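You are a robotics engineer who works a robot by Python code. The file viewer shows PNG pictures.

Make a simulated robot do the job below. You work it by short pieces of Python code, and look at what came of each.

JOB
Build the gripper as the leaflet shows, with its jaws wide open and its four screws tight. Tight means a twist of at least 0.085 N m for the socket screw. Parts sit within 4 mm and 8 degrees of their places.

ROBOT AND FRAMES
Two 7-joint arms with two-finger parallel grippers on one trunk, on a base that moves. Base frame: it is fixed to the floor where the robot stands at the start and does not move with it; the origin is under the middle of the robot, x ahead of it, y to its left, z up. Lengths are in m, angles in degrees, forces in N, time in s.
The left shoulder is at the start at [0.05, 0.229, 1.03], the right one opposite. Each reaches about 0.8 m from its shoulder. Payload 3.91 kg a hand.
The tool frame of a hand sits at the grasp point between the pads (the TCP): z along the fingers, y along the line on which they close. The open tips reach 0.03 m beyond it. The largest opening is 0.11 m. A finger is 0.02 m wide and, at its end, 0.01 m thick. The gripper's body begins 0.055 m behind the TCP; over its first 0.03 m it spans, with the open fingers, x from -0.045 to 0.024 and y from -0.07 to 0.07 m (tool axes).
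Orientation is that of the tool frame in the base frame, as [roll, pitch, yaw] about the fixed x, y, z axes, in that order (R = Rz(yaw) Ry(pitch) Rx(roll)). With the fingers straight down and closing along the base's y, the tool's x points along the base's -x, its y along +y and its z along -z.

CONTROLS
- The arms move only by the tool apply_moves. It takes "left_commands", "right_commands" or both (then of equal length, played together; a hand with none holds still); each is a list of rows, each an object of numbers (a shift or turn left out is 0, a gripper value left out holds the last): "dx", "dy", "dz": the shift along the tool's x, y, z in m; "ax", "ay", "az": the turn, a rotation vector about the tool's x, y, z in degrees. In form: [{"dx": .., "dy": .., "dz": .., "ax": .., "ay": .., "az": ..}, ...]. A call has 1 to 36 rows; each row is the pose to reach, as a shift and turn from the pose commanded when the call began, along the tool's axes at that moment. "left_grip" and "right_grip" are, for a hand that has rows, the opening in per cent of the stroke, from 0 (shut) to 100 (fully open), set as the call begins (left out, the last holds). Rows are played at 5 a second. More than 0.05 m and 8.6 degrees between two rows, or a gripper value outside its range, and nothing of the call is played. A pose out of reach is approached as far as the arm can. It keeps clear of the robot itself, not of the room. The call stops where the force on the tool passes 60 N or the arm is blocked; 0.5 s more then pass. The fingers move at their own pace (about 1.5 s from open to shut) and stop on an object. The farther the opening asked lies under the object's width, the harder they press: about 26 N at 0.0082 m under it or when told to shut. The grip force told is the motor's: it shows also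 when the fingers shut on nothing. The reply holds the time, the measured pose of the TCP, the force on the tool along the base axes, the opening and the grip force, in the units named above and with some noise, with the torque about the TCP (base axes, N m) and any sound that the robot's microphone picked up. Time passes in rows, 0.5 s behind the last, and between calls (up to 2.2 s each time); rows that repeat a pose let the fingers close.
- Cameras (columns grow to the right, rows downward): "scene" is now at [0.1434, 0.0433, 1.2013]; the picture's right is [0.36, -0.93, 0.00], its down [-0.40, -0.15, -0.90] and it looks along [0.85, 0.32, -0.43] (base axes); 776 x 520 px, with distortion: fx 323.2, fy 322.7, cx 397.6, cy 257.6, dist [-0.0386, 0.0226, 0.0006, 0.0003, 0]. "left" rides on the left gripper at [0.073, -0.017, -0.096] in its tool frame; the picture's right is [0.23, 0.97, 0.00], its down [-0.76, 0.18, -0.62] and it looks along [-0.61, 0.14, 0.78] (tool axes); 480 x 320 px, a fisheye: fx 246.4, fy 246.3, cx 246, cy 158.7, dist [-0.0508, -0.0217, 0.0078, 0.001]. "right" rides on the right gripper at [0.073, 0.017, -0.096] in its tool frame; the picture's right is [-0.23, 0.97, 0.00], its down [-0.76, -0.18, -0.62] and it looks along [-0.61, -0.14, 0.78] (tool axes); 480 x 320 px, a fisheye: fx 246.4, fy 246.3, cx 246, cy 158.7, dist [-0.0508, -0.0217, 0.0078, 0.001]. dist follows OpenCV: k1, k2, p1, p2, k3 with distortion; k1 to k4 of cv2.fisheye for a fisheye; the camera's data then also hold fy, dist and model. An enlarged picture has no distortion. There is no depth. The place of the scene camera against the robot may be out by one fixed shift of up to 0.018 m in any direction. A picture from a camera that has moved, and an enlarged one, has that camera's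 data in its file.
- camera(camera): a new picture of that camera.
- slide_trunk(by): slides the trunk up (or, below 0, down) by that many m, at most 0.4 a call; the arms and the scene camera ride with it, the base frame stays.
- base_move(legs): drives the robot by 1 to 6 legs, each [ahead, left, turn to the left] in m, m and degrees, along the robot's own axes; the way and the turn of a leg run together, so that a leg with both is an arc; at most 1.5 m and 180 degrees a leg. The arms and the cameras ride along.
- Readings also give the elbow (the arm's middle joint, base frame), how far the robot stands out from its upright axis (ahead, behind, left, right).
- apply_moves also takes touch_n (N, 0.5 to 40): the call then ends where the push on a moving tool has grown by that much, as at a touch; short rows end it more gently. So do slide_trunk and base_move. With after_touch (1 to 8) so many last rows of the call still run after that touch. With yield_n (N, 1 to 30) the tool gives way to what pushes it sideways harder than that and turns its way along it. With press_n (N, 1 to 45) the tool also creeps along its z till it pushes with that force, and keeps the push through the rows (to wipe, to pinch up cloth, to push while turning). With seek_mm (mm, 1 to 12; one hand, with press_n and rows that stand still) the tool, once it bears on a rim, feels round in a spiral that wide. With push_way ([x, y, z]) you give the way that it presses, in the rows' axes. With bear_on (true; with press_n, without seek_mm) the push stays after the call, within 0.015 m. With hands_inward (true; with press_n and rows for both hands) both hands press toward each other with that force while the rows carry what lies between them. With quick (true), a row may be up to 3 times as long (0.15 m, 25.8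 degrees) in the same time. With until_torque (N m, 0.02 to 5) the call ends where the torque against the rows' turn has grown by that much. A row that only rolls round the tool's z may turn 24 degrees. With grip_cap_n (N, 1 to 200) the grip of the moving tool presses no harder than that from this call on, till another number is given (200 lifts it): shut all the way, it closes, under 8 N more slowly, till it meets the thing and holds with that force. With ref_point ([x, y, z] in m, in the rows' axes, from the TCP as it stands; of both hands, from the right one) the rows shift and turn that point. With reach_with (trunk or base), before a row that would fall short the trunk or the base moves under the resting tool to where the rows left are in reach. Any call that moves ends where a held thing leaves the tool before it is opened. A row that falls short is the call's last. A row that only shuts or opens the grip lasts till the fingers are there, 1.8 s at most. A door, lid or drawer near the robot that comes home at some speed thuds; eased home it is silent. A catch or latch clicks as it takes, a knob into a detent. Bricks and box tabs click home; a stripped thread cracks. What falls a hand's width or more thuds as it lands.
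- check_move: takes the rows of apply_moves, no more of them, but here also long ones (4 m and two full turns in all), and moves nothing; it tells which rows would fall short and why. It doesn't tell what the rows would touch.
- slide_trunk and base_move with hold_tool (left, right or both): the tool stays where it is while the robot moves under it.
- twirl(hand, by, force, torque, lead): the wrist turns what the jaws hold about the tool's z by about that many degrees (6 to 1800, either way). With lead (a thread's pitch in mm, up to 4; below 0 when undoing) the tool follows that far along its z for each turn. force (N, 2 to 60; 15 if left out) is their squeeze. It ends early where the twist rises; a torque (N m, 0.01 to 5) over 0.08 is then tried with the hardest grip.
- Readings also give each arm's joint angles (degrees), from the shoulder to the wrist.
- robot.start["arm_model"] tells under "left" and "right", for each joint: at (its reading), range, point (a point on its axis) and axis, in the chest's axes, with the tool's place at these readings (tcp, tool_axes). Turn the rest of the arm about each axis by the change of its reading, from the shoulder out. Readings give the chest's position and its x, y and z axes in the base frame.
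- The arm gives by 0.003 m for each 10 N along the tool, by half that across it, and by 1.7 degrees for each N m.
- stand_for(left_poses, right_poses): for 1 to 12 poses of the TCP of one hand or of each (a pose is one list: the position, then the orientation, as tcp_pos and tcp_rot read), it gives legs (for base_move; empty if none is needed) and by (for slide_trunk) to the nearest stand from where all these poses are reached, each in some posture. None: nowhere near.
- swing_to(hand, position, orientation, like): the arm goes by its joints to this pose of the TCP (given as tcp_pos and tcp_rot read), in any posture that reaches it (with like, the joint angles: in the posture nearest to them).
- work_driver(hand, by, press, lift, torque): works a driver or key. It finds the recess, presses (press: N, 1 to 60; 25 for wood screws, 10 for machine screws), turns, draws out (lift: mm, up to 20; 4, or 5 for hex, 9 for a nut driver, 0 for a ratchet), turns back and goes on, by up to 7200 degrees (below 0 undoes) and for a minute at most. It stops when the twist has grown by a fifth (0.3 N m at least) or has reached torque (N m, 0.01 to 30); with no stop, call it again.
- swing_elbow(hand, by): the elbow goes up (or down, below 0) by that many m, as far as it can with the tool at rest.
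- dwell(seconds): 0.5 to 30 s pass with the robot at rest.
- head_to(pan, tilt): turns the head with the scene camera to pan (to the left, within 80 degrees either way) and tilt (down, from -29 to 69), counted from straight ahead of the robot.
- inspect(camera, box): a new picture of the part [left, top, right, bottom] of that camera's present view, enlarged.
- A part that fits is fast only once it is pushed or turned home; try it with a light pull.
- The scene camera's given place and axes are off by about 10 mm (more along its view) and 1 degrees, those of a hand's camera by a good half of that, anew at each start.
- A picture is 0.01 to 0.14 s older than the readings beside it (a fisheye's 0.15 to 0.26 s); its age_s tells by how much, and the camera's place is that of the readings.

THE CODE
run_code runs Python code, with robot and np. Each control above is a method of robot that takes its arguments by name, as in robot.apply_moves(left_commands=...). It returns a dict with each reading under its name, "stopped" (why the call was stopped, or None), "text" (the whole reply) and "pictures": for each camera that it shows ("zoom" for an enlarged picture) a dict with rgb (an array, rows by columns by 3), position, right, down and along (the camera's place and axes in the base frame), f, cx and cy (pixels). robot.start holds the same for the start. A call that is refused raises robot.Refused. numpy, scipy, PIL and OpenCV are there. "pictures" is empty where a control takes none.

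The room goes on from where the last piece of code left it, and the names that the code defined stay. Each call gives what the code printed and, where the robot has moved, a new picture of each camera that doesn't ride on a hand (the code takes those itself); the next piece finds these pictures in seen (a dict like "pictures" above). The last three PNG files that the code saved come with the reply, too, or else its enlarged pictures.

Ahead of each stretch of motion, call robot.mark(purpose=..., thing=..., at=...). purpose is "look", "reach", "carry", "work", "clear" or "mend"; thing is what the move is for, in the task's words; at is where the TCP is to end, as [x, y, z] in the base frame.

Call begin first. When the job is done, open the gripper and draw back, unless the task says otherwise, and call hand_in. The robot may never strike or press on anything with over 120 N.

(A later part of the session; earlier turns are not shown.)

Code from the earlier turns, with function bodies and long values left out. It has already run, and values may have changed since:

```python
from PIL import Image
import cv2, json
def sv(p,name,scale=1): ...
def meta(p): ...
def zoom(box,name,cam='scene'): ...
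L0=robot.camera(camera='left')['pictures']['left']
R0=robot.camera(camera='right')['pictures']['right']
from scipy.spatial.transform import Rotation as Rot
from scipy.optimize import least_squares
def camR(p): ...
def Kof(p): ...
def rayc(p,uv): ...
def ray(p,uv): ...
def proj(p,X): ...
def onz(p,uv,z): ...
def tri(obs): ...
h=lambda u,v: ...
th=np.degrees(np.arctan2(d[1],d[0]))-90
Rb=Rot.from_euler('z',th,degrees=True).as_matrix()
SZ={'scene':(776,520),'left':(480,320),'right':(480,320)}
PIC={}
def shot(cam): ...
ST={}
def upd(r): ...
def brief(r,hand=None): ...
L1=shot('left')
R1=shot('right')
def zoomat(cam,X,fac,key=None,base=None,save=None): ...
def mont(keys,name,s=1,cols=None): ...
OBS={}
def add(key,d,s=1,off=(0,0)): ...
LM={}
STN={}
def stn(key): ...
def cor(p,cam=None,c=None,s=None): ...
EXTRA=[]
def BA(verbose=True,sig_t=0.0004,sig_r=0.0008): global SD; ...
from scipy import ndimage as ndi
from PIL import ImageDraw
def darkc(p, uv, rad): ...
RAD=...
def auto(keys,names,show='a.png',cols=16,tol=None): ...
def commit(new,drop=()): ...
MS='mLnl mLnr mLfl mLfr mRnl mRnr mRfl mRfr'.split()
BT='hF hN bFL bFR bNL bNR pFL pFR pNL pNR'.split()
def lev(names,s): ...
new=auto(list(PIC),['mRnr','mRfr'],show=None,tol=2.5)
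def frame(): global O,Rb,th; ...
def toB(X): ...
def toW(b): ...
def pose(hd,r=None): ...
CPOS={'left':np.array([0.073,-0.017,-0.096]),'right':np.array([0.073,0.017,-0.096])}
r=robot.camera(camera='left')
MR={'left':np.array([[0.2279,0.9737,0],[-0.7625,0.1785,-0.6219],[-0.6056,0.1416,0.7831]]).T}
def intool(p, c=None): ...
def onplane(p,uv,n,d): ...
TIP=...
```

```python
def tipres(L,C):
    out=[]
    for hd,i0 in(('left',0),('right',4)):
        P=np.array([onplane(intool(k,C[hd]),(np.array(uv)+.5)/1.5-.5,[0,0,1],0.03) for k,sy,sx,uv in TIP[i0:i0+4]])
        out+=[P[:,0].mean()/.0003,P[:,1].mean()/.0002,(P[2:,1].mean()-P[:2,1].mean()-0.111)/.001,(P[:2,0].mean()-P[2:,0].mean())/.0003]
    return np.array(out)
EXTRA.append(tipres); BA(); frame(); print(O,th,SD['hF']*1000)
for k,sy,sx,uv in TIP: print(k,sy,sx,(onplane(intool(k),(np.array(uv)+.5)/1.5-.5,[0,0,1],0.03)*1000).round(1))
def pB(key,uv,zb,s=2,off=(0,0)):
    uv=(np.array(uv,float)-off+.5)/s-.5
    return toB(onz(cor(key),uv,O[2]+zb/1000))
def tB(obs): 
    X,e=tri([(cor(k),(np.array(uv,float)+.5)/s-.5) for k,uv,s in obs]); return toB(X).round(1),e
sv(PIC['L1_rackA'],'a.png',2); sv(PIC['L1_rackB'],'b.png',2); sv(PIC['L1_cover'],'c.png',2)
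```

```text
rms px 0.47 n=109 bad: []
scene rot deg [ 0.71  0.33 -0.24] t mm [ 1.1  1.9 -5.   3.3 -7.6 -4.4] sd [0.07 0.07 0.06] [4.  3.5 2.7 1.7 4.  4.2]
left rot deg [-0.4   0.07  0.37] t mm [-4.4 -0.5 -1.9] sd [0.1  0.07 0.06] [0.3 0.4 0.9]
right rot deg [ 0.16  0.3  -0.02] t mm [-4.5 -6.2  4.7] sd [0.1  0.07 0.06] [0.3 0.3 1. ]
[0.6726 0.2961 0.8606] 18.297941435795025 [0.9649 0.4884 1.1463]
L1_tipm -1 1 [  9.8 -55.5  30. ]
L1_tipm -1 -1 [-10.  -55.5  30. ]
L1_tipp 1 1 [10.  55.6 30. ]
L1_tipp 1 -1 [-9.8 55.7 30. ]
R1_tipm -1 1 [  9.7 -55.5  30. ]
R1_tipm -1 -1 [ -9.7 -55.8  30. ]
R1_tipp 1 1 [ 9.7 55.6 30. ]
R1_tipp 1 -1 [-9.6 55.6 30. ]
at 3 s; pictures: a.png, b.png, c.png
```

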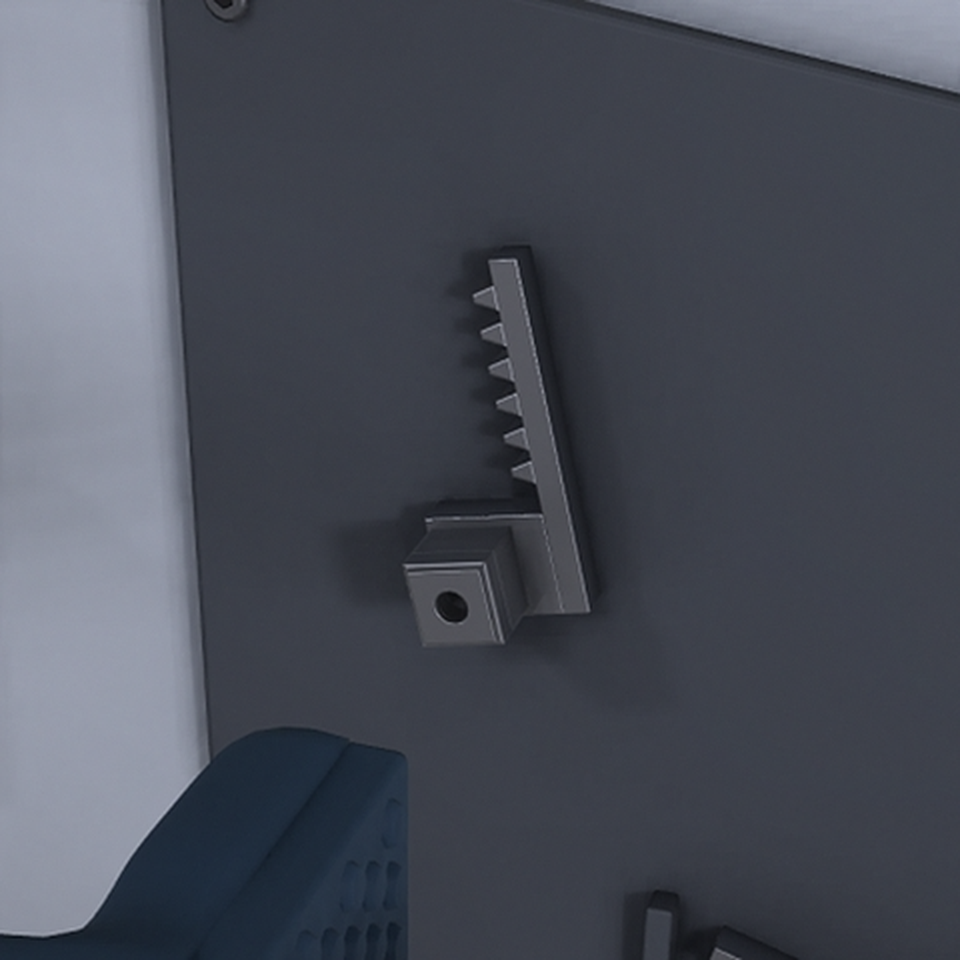

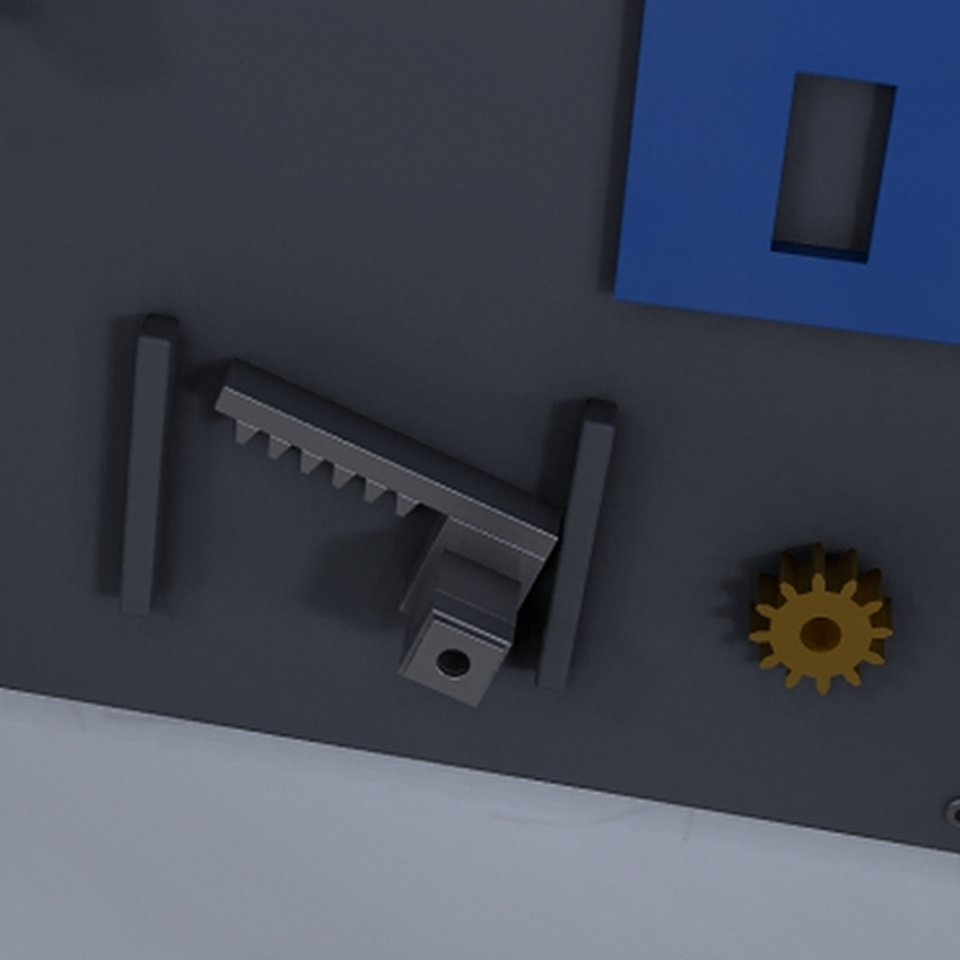

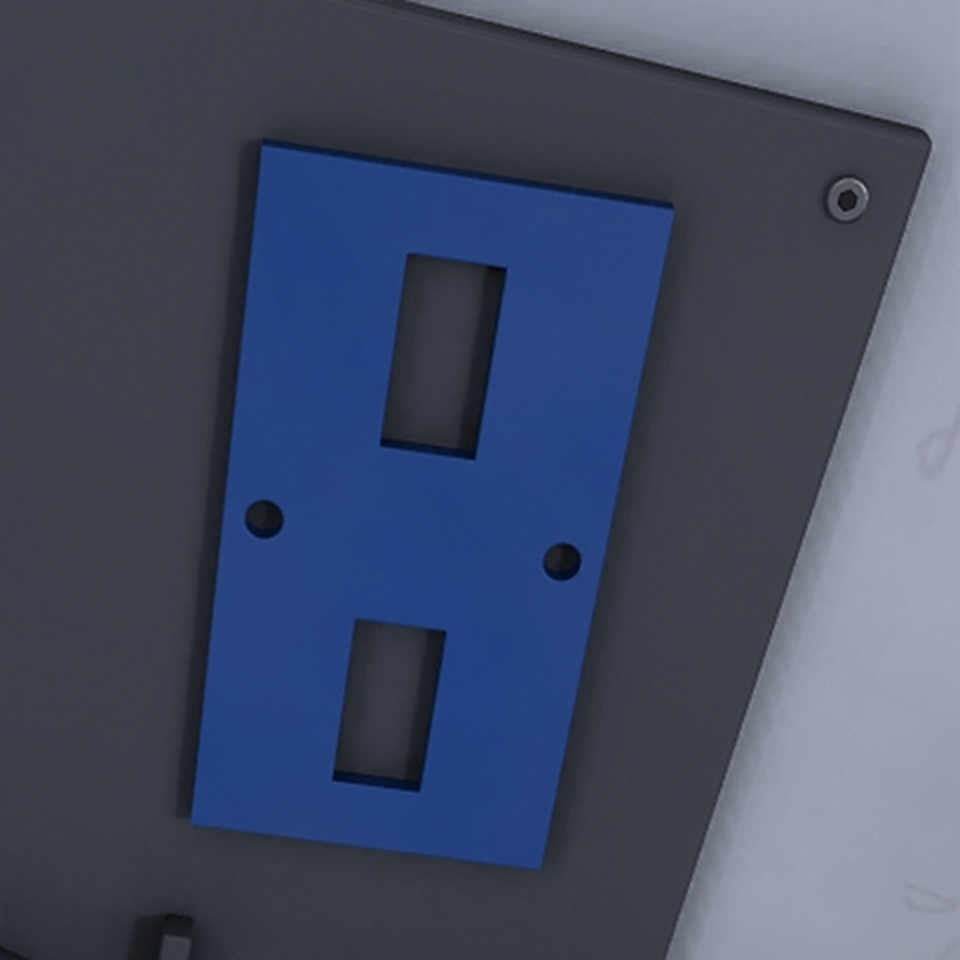

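```python
for l in ['postA','postB','pinion','mLnl']: print(l,toB(LM[l]).round(1))
sA='S1_rackA'; lA='L1_rackA'; sB='S1_rackB'; lB='L1_rackB'
A={'barEndOut':tB([(sA,(608,857),2),(lA,(516,259),2)]),'barEndIn':tB([(sA,(657,849),2),(lA,(489,261),2)]),'backOut':tB([(sA,(636,454),2),(lA,(591,612),2)]),
'blockIn':tB([(sA,(875,521),2),(lA,(425,520),2)]),'blockBar':tB([(sA,(676,558),2),(lA,(542,516),2)]),'endOutBot':tB([(sA,(639,918),2),(lA,(530,245),2)]),
'postNL':tB([(sA,(682,416),2),(lA,(486,562),2)]),'postNR':tB([(sA,(822,391),2),(lA,(403,565),2)])}
for k,v in A.items(): print(k,v)
zbar=np.mean([A[k][0][2] for k in ['barEndOut','barEndIn','backOut','blockIn','blockBar']]); print('zbar',zbar)
def rackframe(post,e0,e1):
    u=(e1-e0)[:2]; u/=np.linalg.norm(u); return post[:2],u,np.array([-u[1],u[0]])
pa,ua,va=rackframe(toB(LM['postA']),pB(lA,(591,612),zbar),pB(lA,(516,259),zbar))
print('A dir',np.degrees(np.arctan2(ua[1],ua[0])))
loc=lambda b,p,u,v:np.round([(b[:2]-p)@u,(b[:2]-p)@v,b[2]],1)
for k,v in A.items(): print(k,loc(v[0],pa,ua,va))
for uv in [(473,297),(481,333),(489,369),(496,404),(504,438),(511,472)]: print('tooth',loc(pB(lA,uv,zbar),pa,ua,va))
pb,ub,vb=rackframe(toB(LM['postB']),pB(lB,(557,539),zbar),pB(lB,(226,387),zbar)); print('B dir',np.degrees(np.arctan2(ub[1],ub[0])))
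for uv in [(557,539),(226,387),(215,409),(241,444),(272,459),(305,473),(337,487),(369,501),(401,515)]: print('B',loc(pB(lB,uv,zbar),pb,ub,vb))
d=pB(sB,(1046,588),zbar)-pB(sB,(645,508),zbar); print('B dir scene',np.degrees(np.arctan2(d[1],d[0])))
d=pB(sA,(608,857),zbar)-pB(sA,(636,454),zbar); print('A dir scene',np.degrees(np.arctan2(d[1],d[0])))
zp=toB(LM['pinion'])[2]
for uv in [(818,573),(854,580),(883,601),(892,633),(885,662),(858,686),(823,694),(787,689),(760,666),(749,637),(756,605),(782,582)]:
    d=pB(lB,uv,zp)-toB(LM['pinion']); print('pin tooth r %.1f a %.1f'%(np.hypot(d[0],d[1]),np.degrees(np.arctan2(d[1],d[0]))%30),end='; ')
print('\nbore',np.linalg.norm(pB(lB,(800,634),zp)-pB(lB,(842,634),zp)))
print('cover corner',tB([(sB,(508,763),2),('L1_cover',(192,823),2)]),tB([(sB,(264,841),2),('L1_cover',(333,781),2)]))
print('pin top',tB([('S1_body',(766,331),2),('R1_body',(1174-960,379),1),('L0_body',(498,527),2)]))
print('floor FL',tB([('S1_body',(362,291),2),('L0_body',(710,542),2)]),'FR',tB([('S1_body',(1172,291),2),('L0_body',(316,570),2)]))
```

```text
postA [-19.9 180.  -20.1]
postB [ 90.3 281.  -20.1]
pinion [ 84.2 348.2 -42.3]
mLnl [-108.7  387.1  -52. ]
barEndOut (array([-78.9, 185.4, -42.4]), [0.1, 0.1])
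barEndIn (array([-77.4, 180.4, -42.8]), [0.0, 0.0])
backOut (array([-15.2, 201.9, -42.9]), [0.0, 0.0])
blockIn (array([-26.9, 169.1, -42.6]), [0.0, 0.0])
blockBar (array([-32.7, 191.6, -42.9]), [0.1, 0.1])
endOutBot (array([-78.8, 185.3, -53.7]), [0.1, 0.1])
postNL (array([-29.4, 185.9, -21.7]), [0.0, 0.0])
postNR (array([-25.4, 170.4, -21.6]), [0.1, 0.1])
zbar -42.72
A dir -165.30948226958589
barEndOut [ 55.7 -20.2 -42.4]
barEndIn [ 55.5 -14.9 -42.8]
backOut [-10.1 -20.  -42.9]
blockIn [  9.5   8.8 -42.6]
blockBar [  9.4 -14.4 -42.9]
endOutBot [ 55.6 -20.  -53.7]
postNL [  7.7  -8.1 -21.7]
postNR [  7.7   7.9 -21.6]
tooth [ 49.5 -10.6 -42.7]
tooth [ 43.3 -10.5 -42.7]
tooth [ 36.9 -10.5 -42.7]
tooth [ 30.6 -10.3 -42.7]
tooth [ 24.3 -10.4 -42.7]
tooth [ 17.9 -10.3 -42.7]
B dir -106.4351797850904
B [ -9.8 -19.5 -42.7]
B [ 55.6 -19.5 -42.7]
B [ 55.8 -14.4 -42.7]
B [ 49.   -9.9 -42.7]
B [ 43.   -9.7 -42.7]
B [ 36.6  -9.9 -42.7]
B [ 30.3 -10.  -42.7]
B [ 24.  -10.1 -42.7]
B [ 17.7 -10.2 -42.7]
B dir scene -105.56914740713269
A dir scene -165.56949113214193
pin tooth r 13.6 a 13.8; pin tooth r 13.7 a 14.3; pin tooth r 14.1 a 14.1; pin tooth r 13.8 a 13.2; pin tooth r 14.1 a 15.3; pin tooth r 14.1 a 14.1; pin tooth r 13.9 a 14.9; pin tooth r 14.2 a 15.7; pin tooth r 13.7 a 14.8; pin tooth r 13.6 a 15.3; pin tooth r 13.7 a 14.0; pin tooth r 13.6 a 13.9; 
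bore 8.023128662047153
cover corner (array([ 27.5, 298.4, -49.6]), [0.2, 0.2]) (array([ 12.4, 323.7, -49.4]), [0.1, 0.1])
pin top (array([ 0.1,  0.1, -0.8]), [0.1, 0.1, 0.1])
floor FL (array([13.7, 49.2, -5.4]), [0.5, 0.5]) FR (array([ 21.1, -50.6, -12.3]), [0.1, 0.1])
at 3 s; pictures: none, as the robot has not moved
```

```python
from scipy.spatial.transform import Slerp
RD=np.diag([-1.,1,-1])
def Rz(a): return Rot.from_euler('z',a,degrees=True).as_matrix()
def down(yaw): return Rb@Rz(yaw)@RD
def campose(hd,p=None):
    # TCP pose from the hand camera's reported place
    p=p or shot(hd); R=camR(p); U,_,Vt=np.linalg.svd(R); R=U@Vt@MR[hd].T
    return np.array(p['position'])-R@CPOS[hd],R
CMD={hd:pose(hd) for hd in('left','right')}
def path(start,wps,step=0.04,ang=8.0,blend=0.03,n=None,ease=True):
    P=[np.array(start[0])]+[np.array(w[0],float) for w in wps]; Rs=Rot.from_matrix([start[1]]+[w[1] for w in wps])
    seg=np.array([max(np.linalg.norm(P[i+1]-P[i])/step,np.degrees((Rs[i].inv()*Rs[i+1]).magnitude())/ang,1e-3) for i in range(len(P)-1)])
    T=np.r_[0,np.cumsum(seg)]; sl=Slerp(T,Rs); P=np.array(P)
    lin=lambda t:np.array([np.interp(t,T,P[:,j]) for j in range(3)])
    def pos(t):
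        for i in range(1,len(P)-1):
            fa=min(.5,blend/max(np.linalg.norm(P[i]-P[i-1]),1e-6)); fb=min(.5,blend/max(np.linalg.norm(P[i+1]-P[i]),1e-6))
            a,b=T[i]-fa*seg[i-1],T[i]+fb*seg[i]
            if a<t<b:
                s=.5*(t-a)/(T[i]-a) if t<T[i] else .5+.5*(t-T[i])/(b-T[i])
                return (1-s)**2*lin(a)+2*s*(1-s)*P[i]+s*s*lin(b)
        return lin(t)
    N=n or max(1,int(np.ceil(T[-1]+(1.4 if ease and T[-1]>1 else 0))))
    w=np.ones(N)
    if ease and N>2: w[0]=.6; w[-1]=.35; w[-2]=min(w[-2],.75)
    ts=np.minimum(np.cumsum(w)/w.sum()*T[-1],T[-1])
    return [(pos(t),sl(t).as_matrix()) for t in ts]
def rows(hd,poses):
    p0,R0_=CMD[hd]; out=[]; 
    for p,R in poses:
        d=R0_.T@(p-p0); a=np.degrees(Rot.from_matrix(R0_.T@R).as_rotvec())
        out.append({k:round(float(v),6) for k,v in zip(['dx','dy','dz','ax','ay','az'],np.r_[d,a])})
    return out
def yawof(R): 
    M=Rb.T@R@RD; return np.degrees(np.arctan2(M[1,0],M[0,0]))
def say(r,hd):
    p,R=pose(hd,r); zt_=Rb.T@R[:,2]
    print('t=%.1f %s tip=%s yaw=%.1f z=%s F=%s T=%s w=%.1f g=%.1f q=%s stop=%s'%(r['clock'],hd,toB(p+0.03*R[:,2]).round(1),yawof(R),zt_.round(3),(Rb.T@r[hd+'_wrist_force']).round(1),(Rb.T@r[hd+'_ft_torque']).round(3),r[hd+'_width']*1000,r[hd+'_gripper_force'],np.round(r[hd+'_joint angles']).astype(int),r['stopped']))
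    ex=[l for l in r['text'].split('\n') if not l.startswith(('left_','right_','clock','trunk','robot x','stands','chest','head'))]
    if ex: print('   ',ex)
def play(left=None,right=None,lw=None,rw=None,quiet=False,**kw):
    ps={h_:list(v) for h_,v in(('left',left),('right',right)) if v is not None}
    N=max(len(v) for v in ps.values())
    for h_ in ps: ps[h_]+=[ps[h_][-1]]*(N-len(ps[h_])); kw[h_+'_commands']=rows(h_,ps[h_])
    if lw is not None: kw['left_grip']=float(np.clip(lw/110*100,0,100))
    if rw is not None: kw['right_grip']=float(np.clip(rw/110*100,0,100))
    r=upd(robot.apply_moves(**kw))
    for h_ in ps:
        CMD[h_]=ps[h_][-1] if not(r['stopped'] or 'press_n' in kw or 'yield_n' in kw) else pose(h_,r)
        if not quiet: say(r,h_)
    return r
def tip(b,yaw=None,R=None):
    # TCP pose that puts the middle between the fingertips at b (mm, body frame)
    R=down(yaw) if R is None else R
    return toW(b)-0.03*R[:,2],R
def chk(hd,poses):
    r=robot.check_move(**{hd+'_commands':rows(hd,poses)}); print('check:',r['text'][:500])
def mark(pur,thing,ps): robot.mark(purpose=pur,thing=thing,at=[round(float(v),4) for v in ps[0]])
for i in range(2): print(campose('left')[0],pose('left')[0])
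yB=-16.0; bB=toB(LM['postB'])
g=tip([bB[0],bB[1],bB[2]+18],yB)
pth=path(CMD['left'],[tip([bB[0],bB[1],bB[2]+80],yB),g],blend=0.06)
chk('left',pth+[tip([bB[0],bB[1],bB[2]-16],yB),tip([0,40,60],0),tip([0,40,6],0),tip([-20,180,-36],14.6),tip([0,-40,6],-90)])
mark('reach','first rack',tip([bB[0],bB[1],bB[2]-16],yB))
r=play(left=pth,lw=36)
print(campose('left')[0],pose('left')[0],CMD['left'][0])
```

```text
[0.4584 0.5478 1.1644] [0.4581 0.5489 1.165 ]
[0.4584 0.5478 1.1644] [0.4581 0.5489 1.165 ]
check: left hand would fall short: row 13, 14, 15, 16 (row 13: joint 1, 2 at its end (1 is at the shoulder); short by 0.207 m and 12.0 degrees; another posture of the arm reaches the last pose; with reach_with the robot looks for a place from which the rows are in reach)
t=6.1 left tip=[ 91.4 279.6  -0.9] yaw=-15.9 z=[ 0.004  0.002 -1.   ] F=[0.1 0.3 0. ] T=[-0.035 -0.01  -0.01 ] w=36.2 g=0.2 q=[-63 147  50  71 120 -76  10] stop=None
    ["left joints allow a turn about the tool's z of: [180.0, -160.0]"]
[0.6703 0.5885 0.8894] [0.6715 0.5901 0.8897] [0.6701 0.5912 0.8885]
at 6 s; pictures: scene
```

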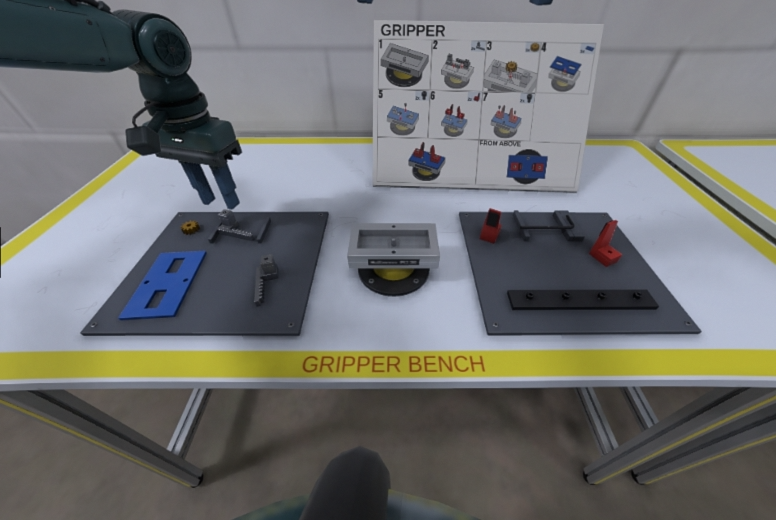

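```python
AM=robot.start['arm_model']
def fk(hd,q,links=False):
    m=AM[hd]; R=np.eye(3); t=np.zeros(3); pts=[]
    for i in range(7):
        a=np.array(m['axis'][i]); a=a/np.linalg.norm(a); p=np.array(m['point'][i]); pts.append(R@p+t)
        Ri=Rot.from_rotvec(a*np.radians(q[i]-m['at'][i])).as_matrix()
        t=t+R@(p-Ri@p); R=R@Ri
    C=np.array(ST['chest axes']).T; c=np.array(ST['chest position'])
    P=c+C@(R@np.array(m['tcp'])+t); Rt=C@R@np.array(m['tool_axes']).T
    return (P,Rt,[c+C@x for x in pts]) if links else (P,Rt)
def ik(hd,ps,q0,w=1e-5,mid=0.):
    lo,hi=np.array(AM[hd]['range']).T; q0=np.clip(np.array(q0,float),lo+.5,hi-.5)
    def f(q):
        P,R=fk(hd,q); return np.r_[P-ps[0],0.2*Rot.from_matrix(ps[1].T@R).as_rotvec(),w*(q-q0),mid*((q-(lo+hi)/2)/((hi-lo)/2))**4]
    s=least_squares(f,q0,bounds=(lo,hi)); return s.x,np.linalg.norm(f(s.x)[:6])
print(fk('left',ST['left_joint angles'])[0],ST['left_tcp_pos'],ST['chest position'],ST['left_elbow'])
tg={'rackB':tip([90,281,-36],-16),'bodyL':tip([0,40,6],0),'over':tip([0,40,50],0),'rackA':tip([-20,180,-36],14.6),'bodyR':tip([0,-40,6],-90),'pinion':tip([84,348,-47],0),'cover':tip([-35,333,-53],0),'coverP':tip([0,0,1],-90),'key':tip([0,-40,100],-45)}
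for q0 in ([100,35,-120,70,120,-76,10],[100,35,100,70,-120,-76,10],[70,30,90,70,60,76,10],[70,30,-90,70,-60,76,10]):
    print('seed',q0)
    for k,ps in tg.items():
        q,e=ik('left',ps,q0,mid=1e-3); print('  ',k,q.round(0),'err %.4f'%e,'elbow',toB(fk('left',q,True)[2][3]).round(0))
L2=shot('left'); z=zoomat('left',LM['postB']-[0,0,.01],4,'L2_post',L2,'a.png'); sv(L2,'b.png',2)
```

```text
[0.6708 0.5892 0.8891] [0.6715, 0.5901, 0.8897] [0.2163, 0.1532, 1.0288] [0.3754, 0.6125, 1.1417]
seed [100, 35, -120, 70, 120, -76, 10]
   rackB [ 103.   39. -109.   71.  103.  -83.   14.] err 0.0000 elbow [-177.  415.  217.]
   bodyL [ 110.   16. -108.   86.  111.  -80.   65.] err 0.0000 elbow [-140.  303.  269.]
   over [ 115.   16. -107.   84.  115.  -84.   64.] err 0.0000 elbow [-149.  300.  293.]
   rackA [ 108.   41. -110.  103.  101.  -79.   74.] err 0.0000 elbow [-188.  424.  236.]
   bodyR [ 106.    3. -103.   74.  109.  -84.  -22.] err 0.0000 elbow [-128.  231.  252.]
   pinion [ 102.   46. -109.   70.  102.  -83.   22.] err 0.0000 elbow [-199.  444.  208.]
   cover [ 105.   65. -109.  105.   95.  -83.   39.] err 0.0000 elbow [-278.  507.  200.]
   coverP [ 107.   10. -104.   81.  108.  -83.  -22.] err 0.0000 elbow [-130.  269.  253.]
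   key [ 117.    1. -102.   67.  119.  -91.   19.] err 0.0000 elbow [-148.  221.  305.]
seed [100, 35, 100, 70, -120, -76, 10]
   rackB [ 115.  -22.  133.   71. -124.  -70.  -50.] err 0.0000 elbow [-155.  134.  279.]
   bodyL [  96.  -23.  147.    2. -143. -113.   23.] err 0.1024 elbow [-138.  123.  184.]
   over [ 101.  -23.  147.    2. -141. -115.   23.] err 0.0983 elbow [-140.  123.  210.]
   rackA [ 127.  -23.  147.   90. -126.  -70.  -24.] err 0.0725 elbow [-186.  124.  330.]
   bodyR [125. -23. 147. 103. -85. -82. 172.] err 0.2789 elbow [-179.  124.  319.]
   pinion [ 109.  -17.  122.   70. -117.  -73.  -44.] err 0.0000 elbow [-138.  162.  254.]
   cover [ 129.  -19.  142.  105. -125.  -52.  -55.] err 0.0000 elbow [-188.  144.  344.]
   coverP [127. -23. 147. 107. -86. -79. 172.] err 0.2503 elbow [-186.  124.  329.]
   key [ 108.  -23.  147.    2. -128. -115.  -18.] err 0.0890 elbow [-146.  124.  240.]
seed [70, 30, 90, 70, 60, 76, 10]
   rackB [113. -23. 129.  71.  59.  71. 128.] err 0.0000 elbow [-154.  128.  270.]
   bodyL [111. -23. 147.  38.  49. 100. 172.] err 0.1228 elbow [-151.  124.  256.]
   over [116. -23. 147.  38.  49. 104. 172.] err 0.1195 elbow [-160.  124.  281.]
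   rackA [127. -23. 147.  90.  54.  70. 156.] err 0.0725 elbow [-186.  124.  330.]
   bodyR [ 96. -23. 147.   2.  48. 109. 115.] err 0.1021 elbow [-138.  123.  184.]
   pinion [103. -20. 111.  70.  73.  79. 134.] err 0.0000 elbow [-134.  149.  226.]
   cover [126. -23. 137. 105.  60.  56. 122.] err 0.0000 elbow [-183.  127.  327.]
   coverP [ 96. -23. 147.   2.  43. 111. 114.] err 0.0981 elbow [-138.  123.  181.]
   key [108. -23. 147.   2.  52. 115. 162.] err 0.0889 elbow [-146.  124.  240.]
seed [70, 30, -90, 70, -60, 76, 10]
   rackB [  95.   40.  -96.   71.  -85.   89. -165.] err 0.0000 elbow [-177.  420.  190.]
   bodyL [ 102.   18.  -96.   86.  -78.   89. -112.] err 0.0000 elbow [-131.  311.  229.]
   over [ 107.   17.  -95.   84.  -74.   92. -113.] err 0.0000 elbow [-137.  307.  254.]
   rackA [  97.   43.  -97.  103.  -85.   87. -105.] err 0.0000 elbow [-186.  430.  197.]
   bodyR [ 113.    1. -112.   74.  -62.   78.  156.] err 0.0000 elbow [-138.  222.  281.]
   pinion [  94.   47.  -97.   70.  -86.   88. -157.] err 0.0000 elbow [-200.  448.  183.]
   cover [  92.   66.  -93.  105.  -89.   89. -140.] err 0.0000 elbow [-279.  509.  173.]
   coverP [ 113.    8. -113.   81.  -63.   76.  155.] err 0.0000 elbow [-139.  259.  283.]
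   key [ 142.  -16. -147.   67.   -9.   73.  172.] err 0.0045 elbow [-230.  141.  389.]
at 6 s; pictures: a.png, b.png
```

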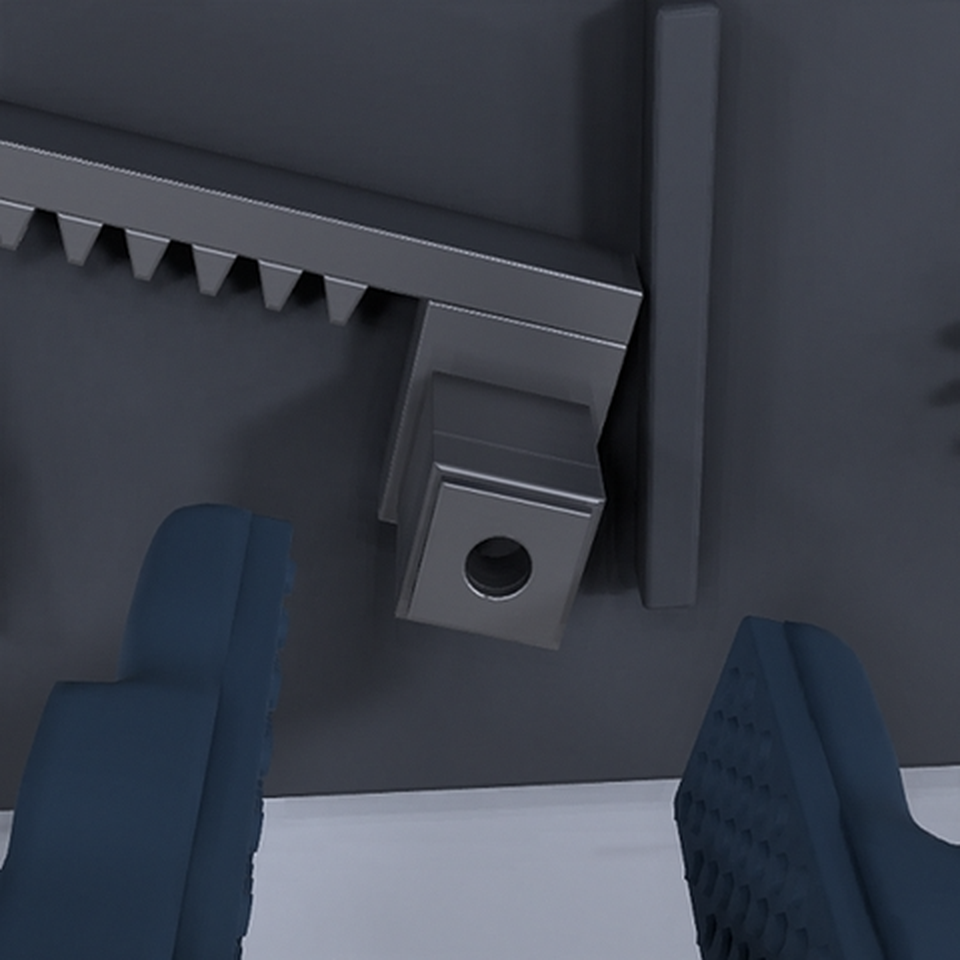

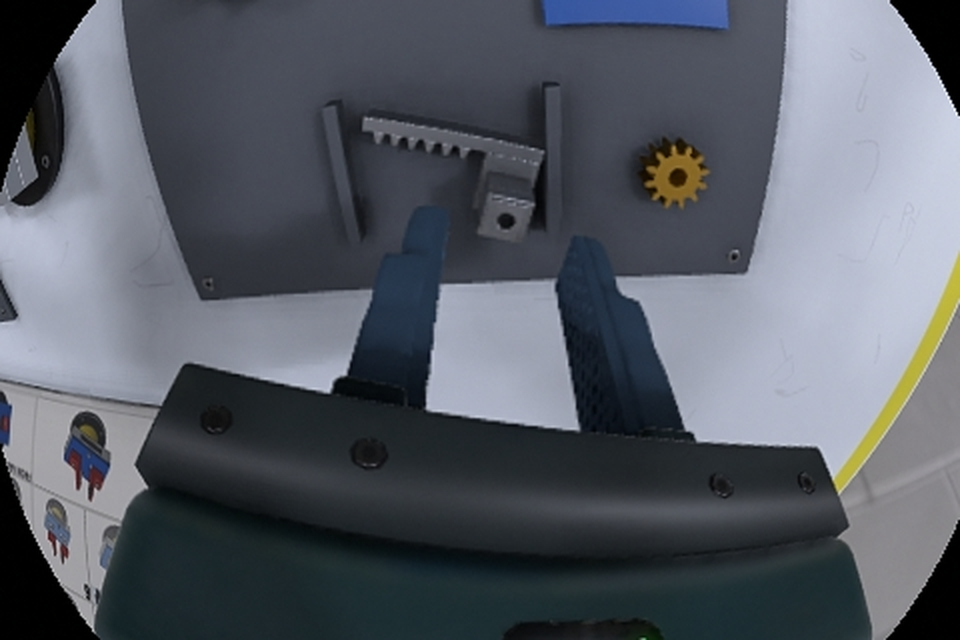

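```python
NST=[2]; TCPR={}
def look(hd,names,fac=6,show='a.png',tol=None,tag=None):
    NST[0]+=1; s=tag or hd[0].upper()+str(NST[0]); b=shot(hd); b['cam']=hd; PIC[s+'_full']=b; keys=[]
    TCPR[s]=(pose(hd),CMD[hd]) if hd!='scene' else None
    for l in names:
        c=(LM[l]-b['position'])@camR(b)
        if c[2]<0.03: continue
        uv=proj(cor(b),LM[l]); w,hh=SZ[hd]
        if not(5<uv[0]<w-5 and 5<uv[1]<hh-5): continue
        zoomat(hd,uv,fac,s+'_'+l,b); keys.append(s+'_'+l)
    new=auto(keys,names,show=show,tol=tol)
    return s,new
def truepose(s):
    p=cor(s+'_full'); hd=p['cam']; q=intool(PIC[s+'_full']); R=camR(p)@camR(q).T
    return p['position']-R@q['position'],R
def rep(s):
    p,R=truepose(s); (pr,Rr),(pc,Rc)=TCPR[s]; pk,Rk=campose(PIC[s+'_full']['cam'],PIC[s+'_full'])
    f=lambda p,R:toB(p+.03*R[:,2]).round(2)
    print(s,'tip true',f(p,R),'yaw %.2f'%yawof(R),'z',(Rb.T@R[:,2]).round(4),'| cam',f(pk,Rk),'| read',f(pr,Rr),'| cmd',f(pc,Rc))
s,new=look('left',['postB','pinion','mLfl','mLfr','postA','fL','hF','hN'])
print(s,[(l,np.linalg.norm(proj(cor(k),LM[l])-c).round(1)) for (k,l),c in new.items()])
```

```text
L3 [('postB', np.float64(15.5)), ('pinion', np.float64(8.8)), ('mLfl', np.float64(5.0)), ('mLfr', np.float64(9.9)), ('postA', np.float64(6.5))]
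at 6 s; pictures: a.png
```

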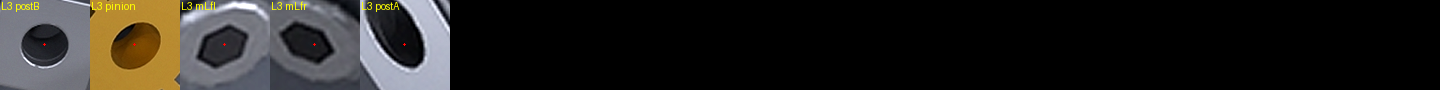

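```python
def rect(p,X,half,res,R=None):
    # top view (rows: -x, cols: -y of the body frame) of the plane through X; half, res in mm
    n=int(round(half/res)); a=np.arange(-n,n+1)*res/1000; R=Rb if R is None else R
    G=np.array(X)+(-a[:,None,None])*R[:,0]+(-a[None,:,None])*R[:,1]
    uv=proj(p,G.reshape(-1,3)).reshape(2*n+1,2*n+1,2).astype(np.float32)
    return cv2.remap(p['rgb'],uv[...,0],uv[...,1],cv2.INTER_CUBIC),G
def circ(p,X,r,search=2.5,sign=1,band=.22,R=None):
    res=r/25; im,G=rect(p,X,r*1.5+search,res,R); g=ndi.gaussian_filter(im.astype(float).mean(2),1.5); n=(g.shape[0]-1)//2
    gy,gx=np.gradient(g); mag=np.hypot(gx,gy); sat=np.percentile(mag,90)+1e-6; k=1/np.maximum(mag,sat); gx2,gy2=gx*k,gy*k
    yy,xx=np.mgrid[-34:35,-34:35]; rr=np.hypot(xx,yy)+1e-6; ring=np.exp(-((rr-25)/2.5)**2)
    sc=sign*(cv2.filter2D(gx2,-1,ring*xx/rr)+cv2.filter2D(gy2,-1,ring*yy/rr))
    Y,Xx=np.mgrid[:g.shape[0],:g.shape[1]]; sc[np.hypot(Y-n,Xx-n)*res>search]=-1e9
    cy,cx=np.unravel_index(np.argmax(sc),sc.shape); c=np.array([cx,cy,25.])
    an=np.radians(np.arange(0,360,5)); rs=np.arange(1-band,1+band,.01)
    for it in range(2):
        px=c[0]+np.cos(an)[:,None]*rs*c[2]; py=c[1]+np.sin(an)[:,None]*rs*c[2]
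        d=sign*np.gradient(ndi.map_coordinates(g,[py,px],order=1),axis=1); j=d.argmax(1); ex,ey=px[np.arange(72),j],py[np.arange(72),j]
        s=least_squares(lambda c:np.hypot(ex-c[0],ey-c[1])-c[2],c,loss='cauchy',f_scale=1.5); c=s.x
    Rr=Rb if R is None else R
    Xc=np.array(X)-(c[1]-n)*res/1000*Rr[:,0]-(c[0]-n)*res/1000*Rr[:,1]
    I=Image.fromarray(im).point(lambda v:min(255,int(v*1.5))).transform((90,90),Image.EXTENT,(c[0]+.5-45,c[1]+.5-45,c[0]+.5+45,c[1]+.5+45),Image.BICUBIC)
    dr=ImageDraw.Draw(I)
    for a in an[::3]: dr.point((44.5+c[2]*np.cos(a),44.5+c[2]*np.sin(a)),fill=(255,0,0))
    return Xc,c[2]*res,np.median(np.abs(s.fun))*res,I
RAD.update({m:.0015 for m in MS+['fL','fR']}); RAD.update(hF=.003,hN=.003,postA=.003,postB=.003,pinion=.004,jawBh=.0033,jawAh=.0033,cN=.0033,cF=.0033)
def sheet(crops,show,cols=16):
    if show and crops:
        cols=min(cols,len(crops)); M=Image.new('RGB',(90*cols,90*((len(crops)+cols-1)//cols)))
        for n,im in enumerate(crops): M.paste(im,((n%cols)*90,(n//cols)*90))
        M.save(show)
def auto(keys,names,show='a.png',cols=16,tol=None,search=2.5):
    crops=[]; new={}
    for l in names:
        best={}
        for k in keys:
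            p=cor(k); X=LM[l]; c=(X-p['position'])@camR(p)
            if c[2]<0.02: continue
            uv=proj(p,X); H,Wd=p['rgb'].shape[:2]; mg=min(uv[0],uv[1],Wd-uv[0],H-uv[1])
            if mg>12+RAD[l]*p['f']/c[2] and (stn(k) not in best or mg>best[stn(k)][0]): best[stn(k)]=(mg,k,p)
        for s,(mg,k,p) in best.items():
            Xc,r_,q,I=circ(p,LM[l],RAD[l]*1000,search)
            if tol and np.linalg.norm(Xc-LM[l])*1000>tol: continue
            new[(k,l)]=proj(p,Xc); d=ImageDraw.Draw(I); d.text((1,0),s+' '+l,fill=(255,255,0)); d.text((1,78),'r%.2f q%.2f'%(r_,q),fill=(0,255,255)); crops.append(I)
    sheet(crops,show,cols); return new
new=auto([k for k in PIC if k.startswith('L3_') and k!='L3_full'],['postB','pinion','mLfl','mLfr','postA'])
commit(new); BA(sig_t=.0008); frame(); print(O,th); rep('L3')
for s in STN: print(s,np.degrees(STN[s][:3]).round(3),(STN[s][3:]*1000).round(2))
print(toB(LM['postB']))
```

```text
rms px 0.46 n=114 bad: []
scene rot deg [ 0.73  0.38 -0.22] t mm [ 1.8  2.  -3.9  2.5 -6.7 -3.4] sd [0.07 0.08 0.06] [4.2 3.8 3.2 2.5 4.2 4.3]
left rot deg [-0.39  0.04  0.4 ] t mm [-4.4 -0.5 -1.9] sd [0.09 0.07 0.07] [0.3 0.4 1. ]
right rot deg [0.15 0.27 0.02] t mm [-4.5 -6.3  4.2] sd [0.09 0.08 0.07] [0.3 0.3 1. ]
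[0.6719 0.2956 0.8618] 18.25145164274933
L3 tip true [ 90.62 279.53  -2.65] yaw -15.84 z [ 0.0055  0.0012 -1.    ] | cam [ 90.36 278.72  -2.36] | read [ 91.96 279.93  -2.08] | cmd [ 90.89 281.34  -3.28]
L0 [ 0.002 -0.014 -0.003] [ 0.26 -0.38  0.47]
L1 [-0.013 -0.004 -0.014] [-0.12 -0.38  0.02]
R0 [-0.021 -0.018  0.042] [-0.29  0.7  -0.45]
R1 [ 0.018  0.029 -0.04 ] [ 0.02 -0.66  0.27]
S0 [-0.002  0.009  0.001] [-0.15  0.23 -0.54]
S1 [ 0.001 -0.013 -0.001] [ 0.26 -0.22  0.5 ]
L3 [0.014 0.01  0.02 ] [ 0.02  0.8  -0.28]
[ 90.0215 280.2969 -19.9736]
at 6 s; pictures: a.png
```

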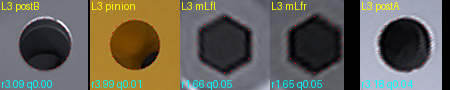

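```python
OFF={'left':np.zeros(3),'right':np.zeros(3)}; OFFR={'left':np.eye(3),'right':np.eye(3)}
def setoff(s,rot=True):
    hd=PIC[s+'_full']['cam']; p,R=truepose(s); pc,Rc=TCPR[s][1]
    OFF[hd]=(p+.03*R[:,2])-(pc+.03*Rc[:,2])
    if rot: OFFR[hd]=R@Rc.T
def T(hd,b,yaw=None,R=None):
    R=OFFR[hd].T@(down(yaw) if R is None else R)
    return toW(b)-OFF[hd]-0.03*R[:,2],R
setoff('L3')
k='L3_postB'
z=cor('L2_post',cam='left',s=STN['L3']) if False else cor(PIC['L2_post'],s=STN['L3'])
e0=toB(onz(z,((0+.5)/2-.5,(141+.5)/2-.5),O[2]-.0427)); e1=toB(onz(z,((642+.5)/2-.5,(293+.5)/2-.5),O[2]-.0427)); d=e0-e1
yB=np.degrees(np.arctan2(d[1],d[0]))+90; print('yaw',yB)
bB=toB(LM['postB']); g=T('left',[bB[0],bB[1],-36],yB)
mark('reach','first rack',g)
r=play(left=path(CMD['left'],[g],step=.02))
r=play(left=[g],lw=0)
def hz(hd,key,fac=4,d=0.035,save='a.png',dx=0):
    b=shot(hd); b['cam']=hd; PIC[key+'_full']=b; uv=proj(intool(b),[dx,0,d]); return zoomat(hd,uv,fac,key+'_z',b,save)
z=hz('left','G1',3,0.04)
```

```text
yaw -16.183511652463096
t=7.2 left tip=[ 90.2 283.  -36.9] yaw=-16.4 z=[-0.005  0.001 -1.   ] F=[-0.1  0.3 -1.2] T=[-0.006 -0.019 -0.03 ] w=36.2 g=0.1 q=[-66 146  49  71 119 -73  10] stop=None
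    ["left joints allow a turn about the tool's z of: [180.0, -160.0]"]
t=8.0 left tip=[ 90.3 282.6 -36.9] yaw=-16.4 z=[-0.003  0.001 -1.   ] F=[-0.  -1.4 -0.4] T=[-0.047 -0.016  0.01 ] w=15.6 g=26.3 q=[-66 146  49  71 119 -73  10] stop=None
    ["left joints allow a turn about the tool's z of: [180.0, -160.0]"]
at 8 s; pictures: scene, a.png
```

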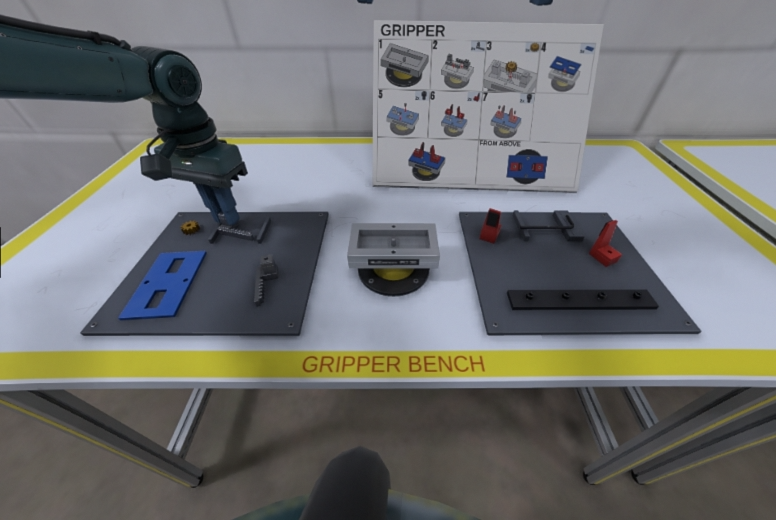

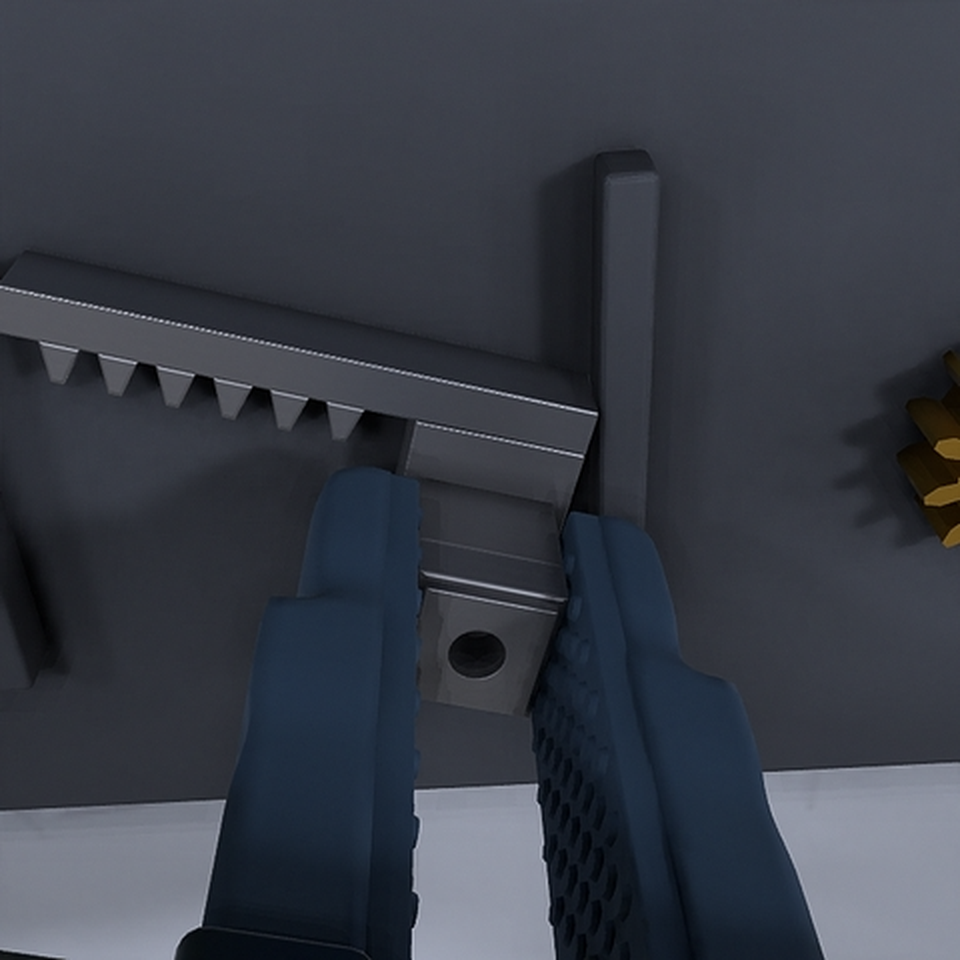

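```python
s,new=look('left',['pinion','mLfl','mLfr','postA'],show='a.png'); new={k:v for k,v in new.items() if k[1]!='postA'}; commit(new); BA(sig_t=.0008,verbose=False); frame(); rep(s)
p,R=truepose(s); GB=R.T@(LM['postB']-p); print('post top in tool',GB*1000)
for st in ([90,281,60],[40,250,60],[0,200,60]):
    qa,e=ik('left',tip(st,-10),ST['left_joint angles']); 
    for like in ([115,16,-107,84,115,-84,64],[100,16,-95,84,100,-84,64],[125,10,-120,84,125,-84,64]):
        qb,e2=ik('left',tip([0,40,80],0),like)
        tr=[fk('left',qa+(qb-qa)*t) for t in np.linspace(0,1,7)]
        print(st,qa.round(),round(e,4),qb.round()); print('   ',[tuple(toB(p+.03*R[:,2]).round().astype(int).tolist())+(int(np.degrees(np.arccos(-R[2,2]))),) for p,R in tr])
```

```text
L4 tip true [ 91.54 282.43 -38.75] yaw -16.24 z [-0.0032  0.0023 -1.    ] | cam [ 90.96 282.52 -38.03] | read [ 90.63 282.41 -37.36] | cmd [ 90.63 281.94 -37.11]
post top in tool [ 0.9335 -2.697  11.1858]
[90, 281, 60] [-59. 147.  53.  67. 121. -85.  15.] 0.0 [ 118.   15. -105.   82.  117.  -88.   63.]
code23:8: RuntimeWarning: invalid value encountered in arccos
  print(st,qa.round(),round(e,4),qb.round()); print('   ',[tuple(toB(p+.03*R[:,2]).round().astype(int).tolist())+(int(np.degrees(np.arccos(-R[2,2]))),) for p,R in tr])
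Traceback (most recent call last):
  File "code23", line 8, in <module>
    print(st,qa.round(),round(e,4),qb.round()); print('   ',[tuple(toB(p+.03*R[:,2]).round().astype(int).tolist())+(int(np.degrees(np.arccos(-R[2,2]))),) for p,R in tr])
                                                                                                                    ~~~^^^^^^^^^^^^^^^^^^^^^^^^^^^^^^^^
ValueError: cannot convert float NaN to integer
at 8 s; pictures: a.png
```

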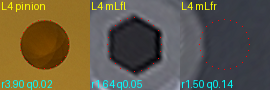

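```python
def dropobs(s,l):
    for kk in [q for q in OBS if q[1]==l and stn(q[0])==s]: del OBS[kk]
dropobs('L4','mLfr'); BA(sig_t=.0008); frame(); rep('L4')
p,R=truepose('L4'); print('post top in tool',R.T@(LM['postB']-p)*1000)
def heldcirc(z,X,r,search=2.5,save='b.png'):
    Xc,rr,q,I=circ(intool(z),np.array(X)/1000,r,search,R=np.eye(3)); I.save(save); return Xc*1000,rr,q
print(heldcirc(PIC['G1_z'],[0,0,11.5],3.0))
for st in ([90,281,60],[0,200,60]):
    qa,e=ik('left',tip(st,-10),ST['left_joint angles']); 
    for like in ([115,16,-107,84,115,-84,64],[100,16,-95,84,100,-84,64]):
        qb,e2=ik('left',tip([0,40,80],0),like)
        tr=[fk('left',qa+(qb-qa)*t) for t in np.linspace(0,1,7)]
        print(st,qa.round(),round(e,4),qb.round()); print('   ',[tuple(toB(p+.03*R[:,2]).round().astype(int).tolist())+(int(np.degrees(np.arccos(min(1,-R[2,2])))),) for p,R in tr])
```

```text
rms px 0.45 n=116 bad: []
scene rot deg [ 0.73  0.36 -0.23] t mm [ 1.6  2.  -4.2  2.7 -6.9 -3.7] sd [0.06 0.07 0.06] [4.2 3.8 3.2 2.5 4.2 4.3]
left rot deg [-0.4   0.07  0.39] t mm [-4.5 -0.5 -1.9] sd [0.08 0.07 0.07] [0.3 0.3 1. ]
right rot deg [0.15 0.29 0.01] t mm [-4.5 -6.3  4.4] sd [0.09 0.07 0.06] [0.3 0.3 1. ]
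L4 tip true [ 90.28 281.85 -36.88] yaw -16.32 z [-0.0034  0.0023 -1.    ] | cam [ 90.42 282.49 -37.17] | read [ 90.09 282.38 -36.5 ] | cmd [ 90.09 281.91 -36.25]
post top in tool [-0.1297 -1.2819 13.1007]
(array([ 0.7785, -0.5762, 11.5   ]), np.float64(2.9936798340409068), np.float64(0.025429363161687417))
[90, 281, 60] [-59. 147.  54.  67. 121. -85.  15.] 0.0 [ 118.   15. -105.   82.  117.  -87.   63.]
    [(90, 281, 60, 0), (13, 514, 134, 8), (-74, 591, 60, 19), (-45, 492, -39, 37), (22, 291, -34, 46), (23, 110, 31, 33), (0, 40, 80, 0)]
[90, 281, 60] [-59. 147.  54.  67. 121. -85.  15.] 0.0 [108.  17. -92.  82. 107. -96.  66.]
    [(90, 281, 60, 0), (13, 511, 134, 7), (-79, 595, 65, 15), (-62, 512, -39, 32), (8, 326, -48, 42), (25, 141, 18, 31), (0, 40, 80, 0)]
[0, 200, 60] [-48. 146.  51.  95. 123. -77.  35.] 0.0 [ 118.   15. -105.   82.  117.  -87.   63.]
    [(0, 200, 60, 0), (-15, 407, 121, 10), (-58, 484, 71, 24), (-32, 407, 2, 41), (11, 240, 4, 47), (6, 92, 44, 33), (0, 40, 80, 0)]
[0, 200, 60] [-48. 146.  51.  95. 123. -77.  35.] 0.0 [108.  17. -92.  82. 107. -96.  66.]
    [(0, 200, 60, 0), (-14, 406, 121, 9), (-62, 491, 75, 20), (-44, 430, -1, 35), (4, 276, -9, 42), (12, 122, 34, 30), (0, 40, 80, 0)]
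at 8 s; pictures: b.png
```

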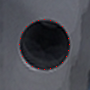

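```python
dropobs('L4','pinion'); dropobs('L4','mLfl')
mark('carry','first rack',tip([0,40,6],0))
w1=T('left',[bB[0],bB[1]-1,20],yB); w2=T('left',[20,220,135],-5)
pth=path(CMD['left'],[w1,w2],blend=0.04); chk('left',pth)
r=play(left=pth)
def swing(hd,ps,like):
    r=upd(robot.swing_to(hand=hd,position=[float(v) for v in ps[0]],orientation=[float(v) for v in Rot.from_matrix(ps[1]).as_euler('xyz',degrees=True)],like=[float(v) for v in like]))
    CMD[hd]=ps if not r['stopped'] else pose(hd,r); say(r,hd); return r
g=tip([0,40,125],0); qb,e=ik('left',g,[120,15,-105,80,118,-92,62]); print(qb,e)
try: r=swing('left',g,qb)
except robot.Refused as ex: print('refused',ex)
```

```text
check: every row is in reach
t=9.8 left tip=[ 19.7 220.7 135.4] yaw=-4.9 z=[-0.009  0.001 -1.   ] F=[ 0.5 -0.2 -0.6] T=[-0.006  0.013 -0.02 ] w=15.6 g=26.1 q=[-46 146  57  83 126 -90  34] stop=None
    ["left joints allow a turn about the tool's z of: [210.0, -140.0]"]
[ 120.7444   14.2771 -102.7235   77.3207  119.9052  -92.5245   60.6565] 1.9442481885970207e-07
refused it found no way there; nothing moved
at 10 s; pictures: scene
```

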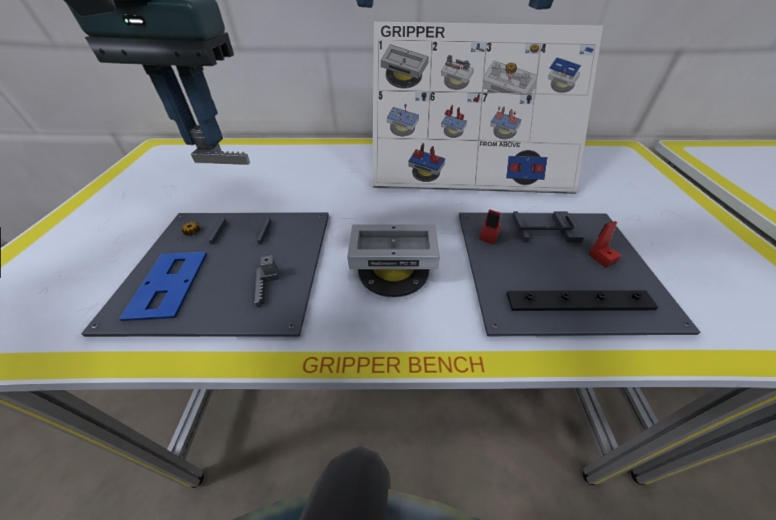

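```python
gr=tip([-40,-270,130],0); pth=path(CMD['right'],[gr]); chk('right',pth+[tip([-51,-185,-45],0),tip([-51,-330,-45],0),tip([0,-100,60],30),tip([27,0,5],0),tip([27,0,5],90)])
print(ik('right',gr,ST['right_joint angles']))
mark('reach','screws',gr)
r=play(right=pth,rw=30)
mark('carry','first rack',tip([0,40,6],0))
try: r=swing('left',g,qb)
except robot.Refused as ex: print('refused',ex)
```

```text
check: every row is in reach
(array([ 115.1748,   53.9935,  -90.4152,   97.6773,  107.8903, -107.5267,   46.0999]), np.float64(1.935359799605681e-06))
t=12.0 right tip=[ -38.5 -268.6  129.1] yaw=-0.4 z=[ 0.002  0.002 -1.   ] F=[-0.4  0.7 -0.1] T=[-0.016 -0.016  0.02 ] w=29.3 g=0.0 q=[ 124   53 -102   98  112 -102   44] stop=None
    ["right joints allow a turn about the tool's z of: [130.0, -220.0]"]
refused it found no way there; nothing moved
at 12 s; pictures: scene
```

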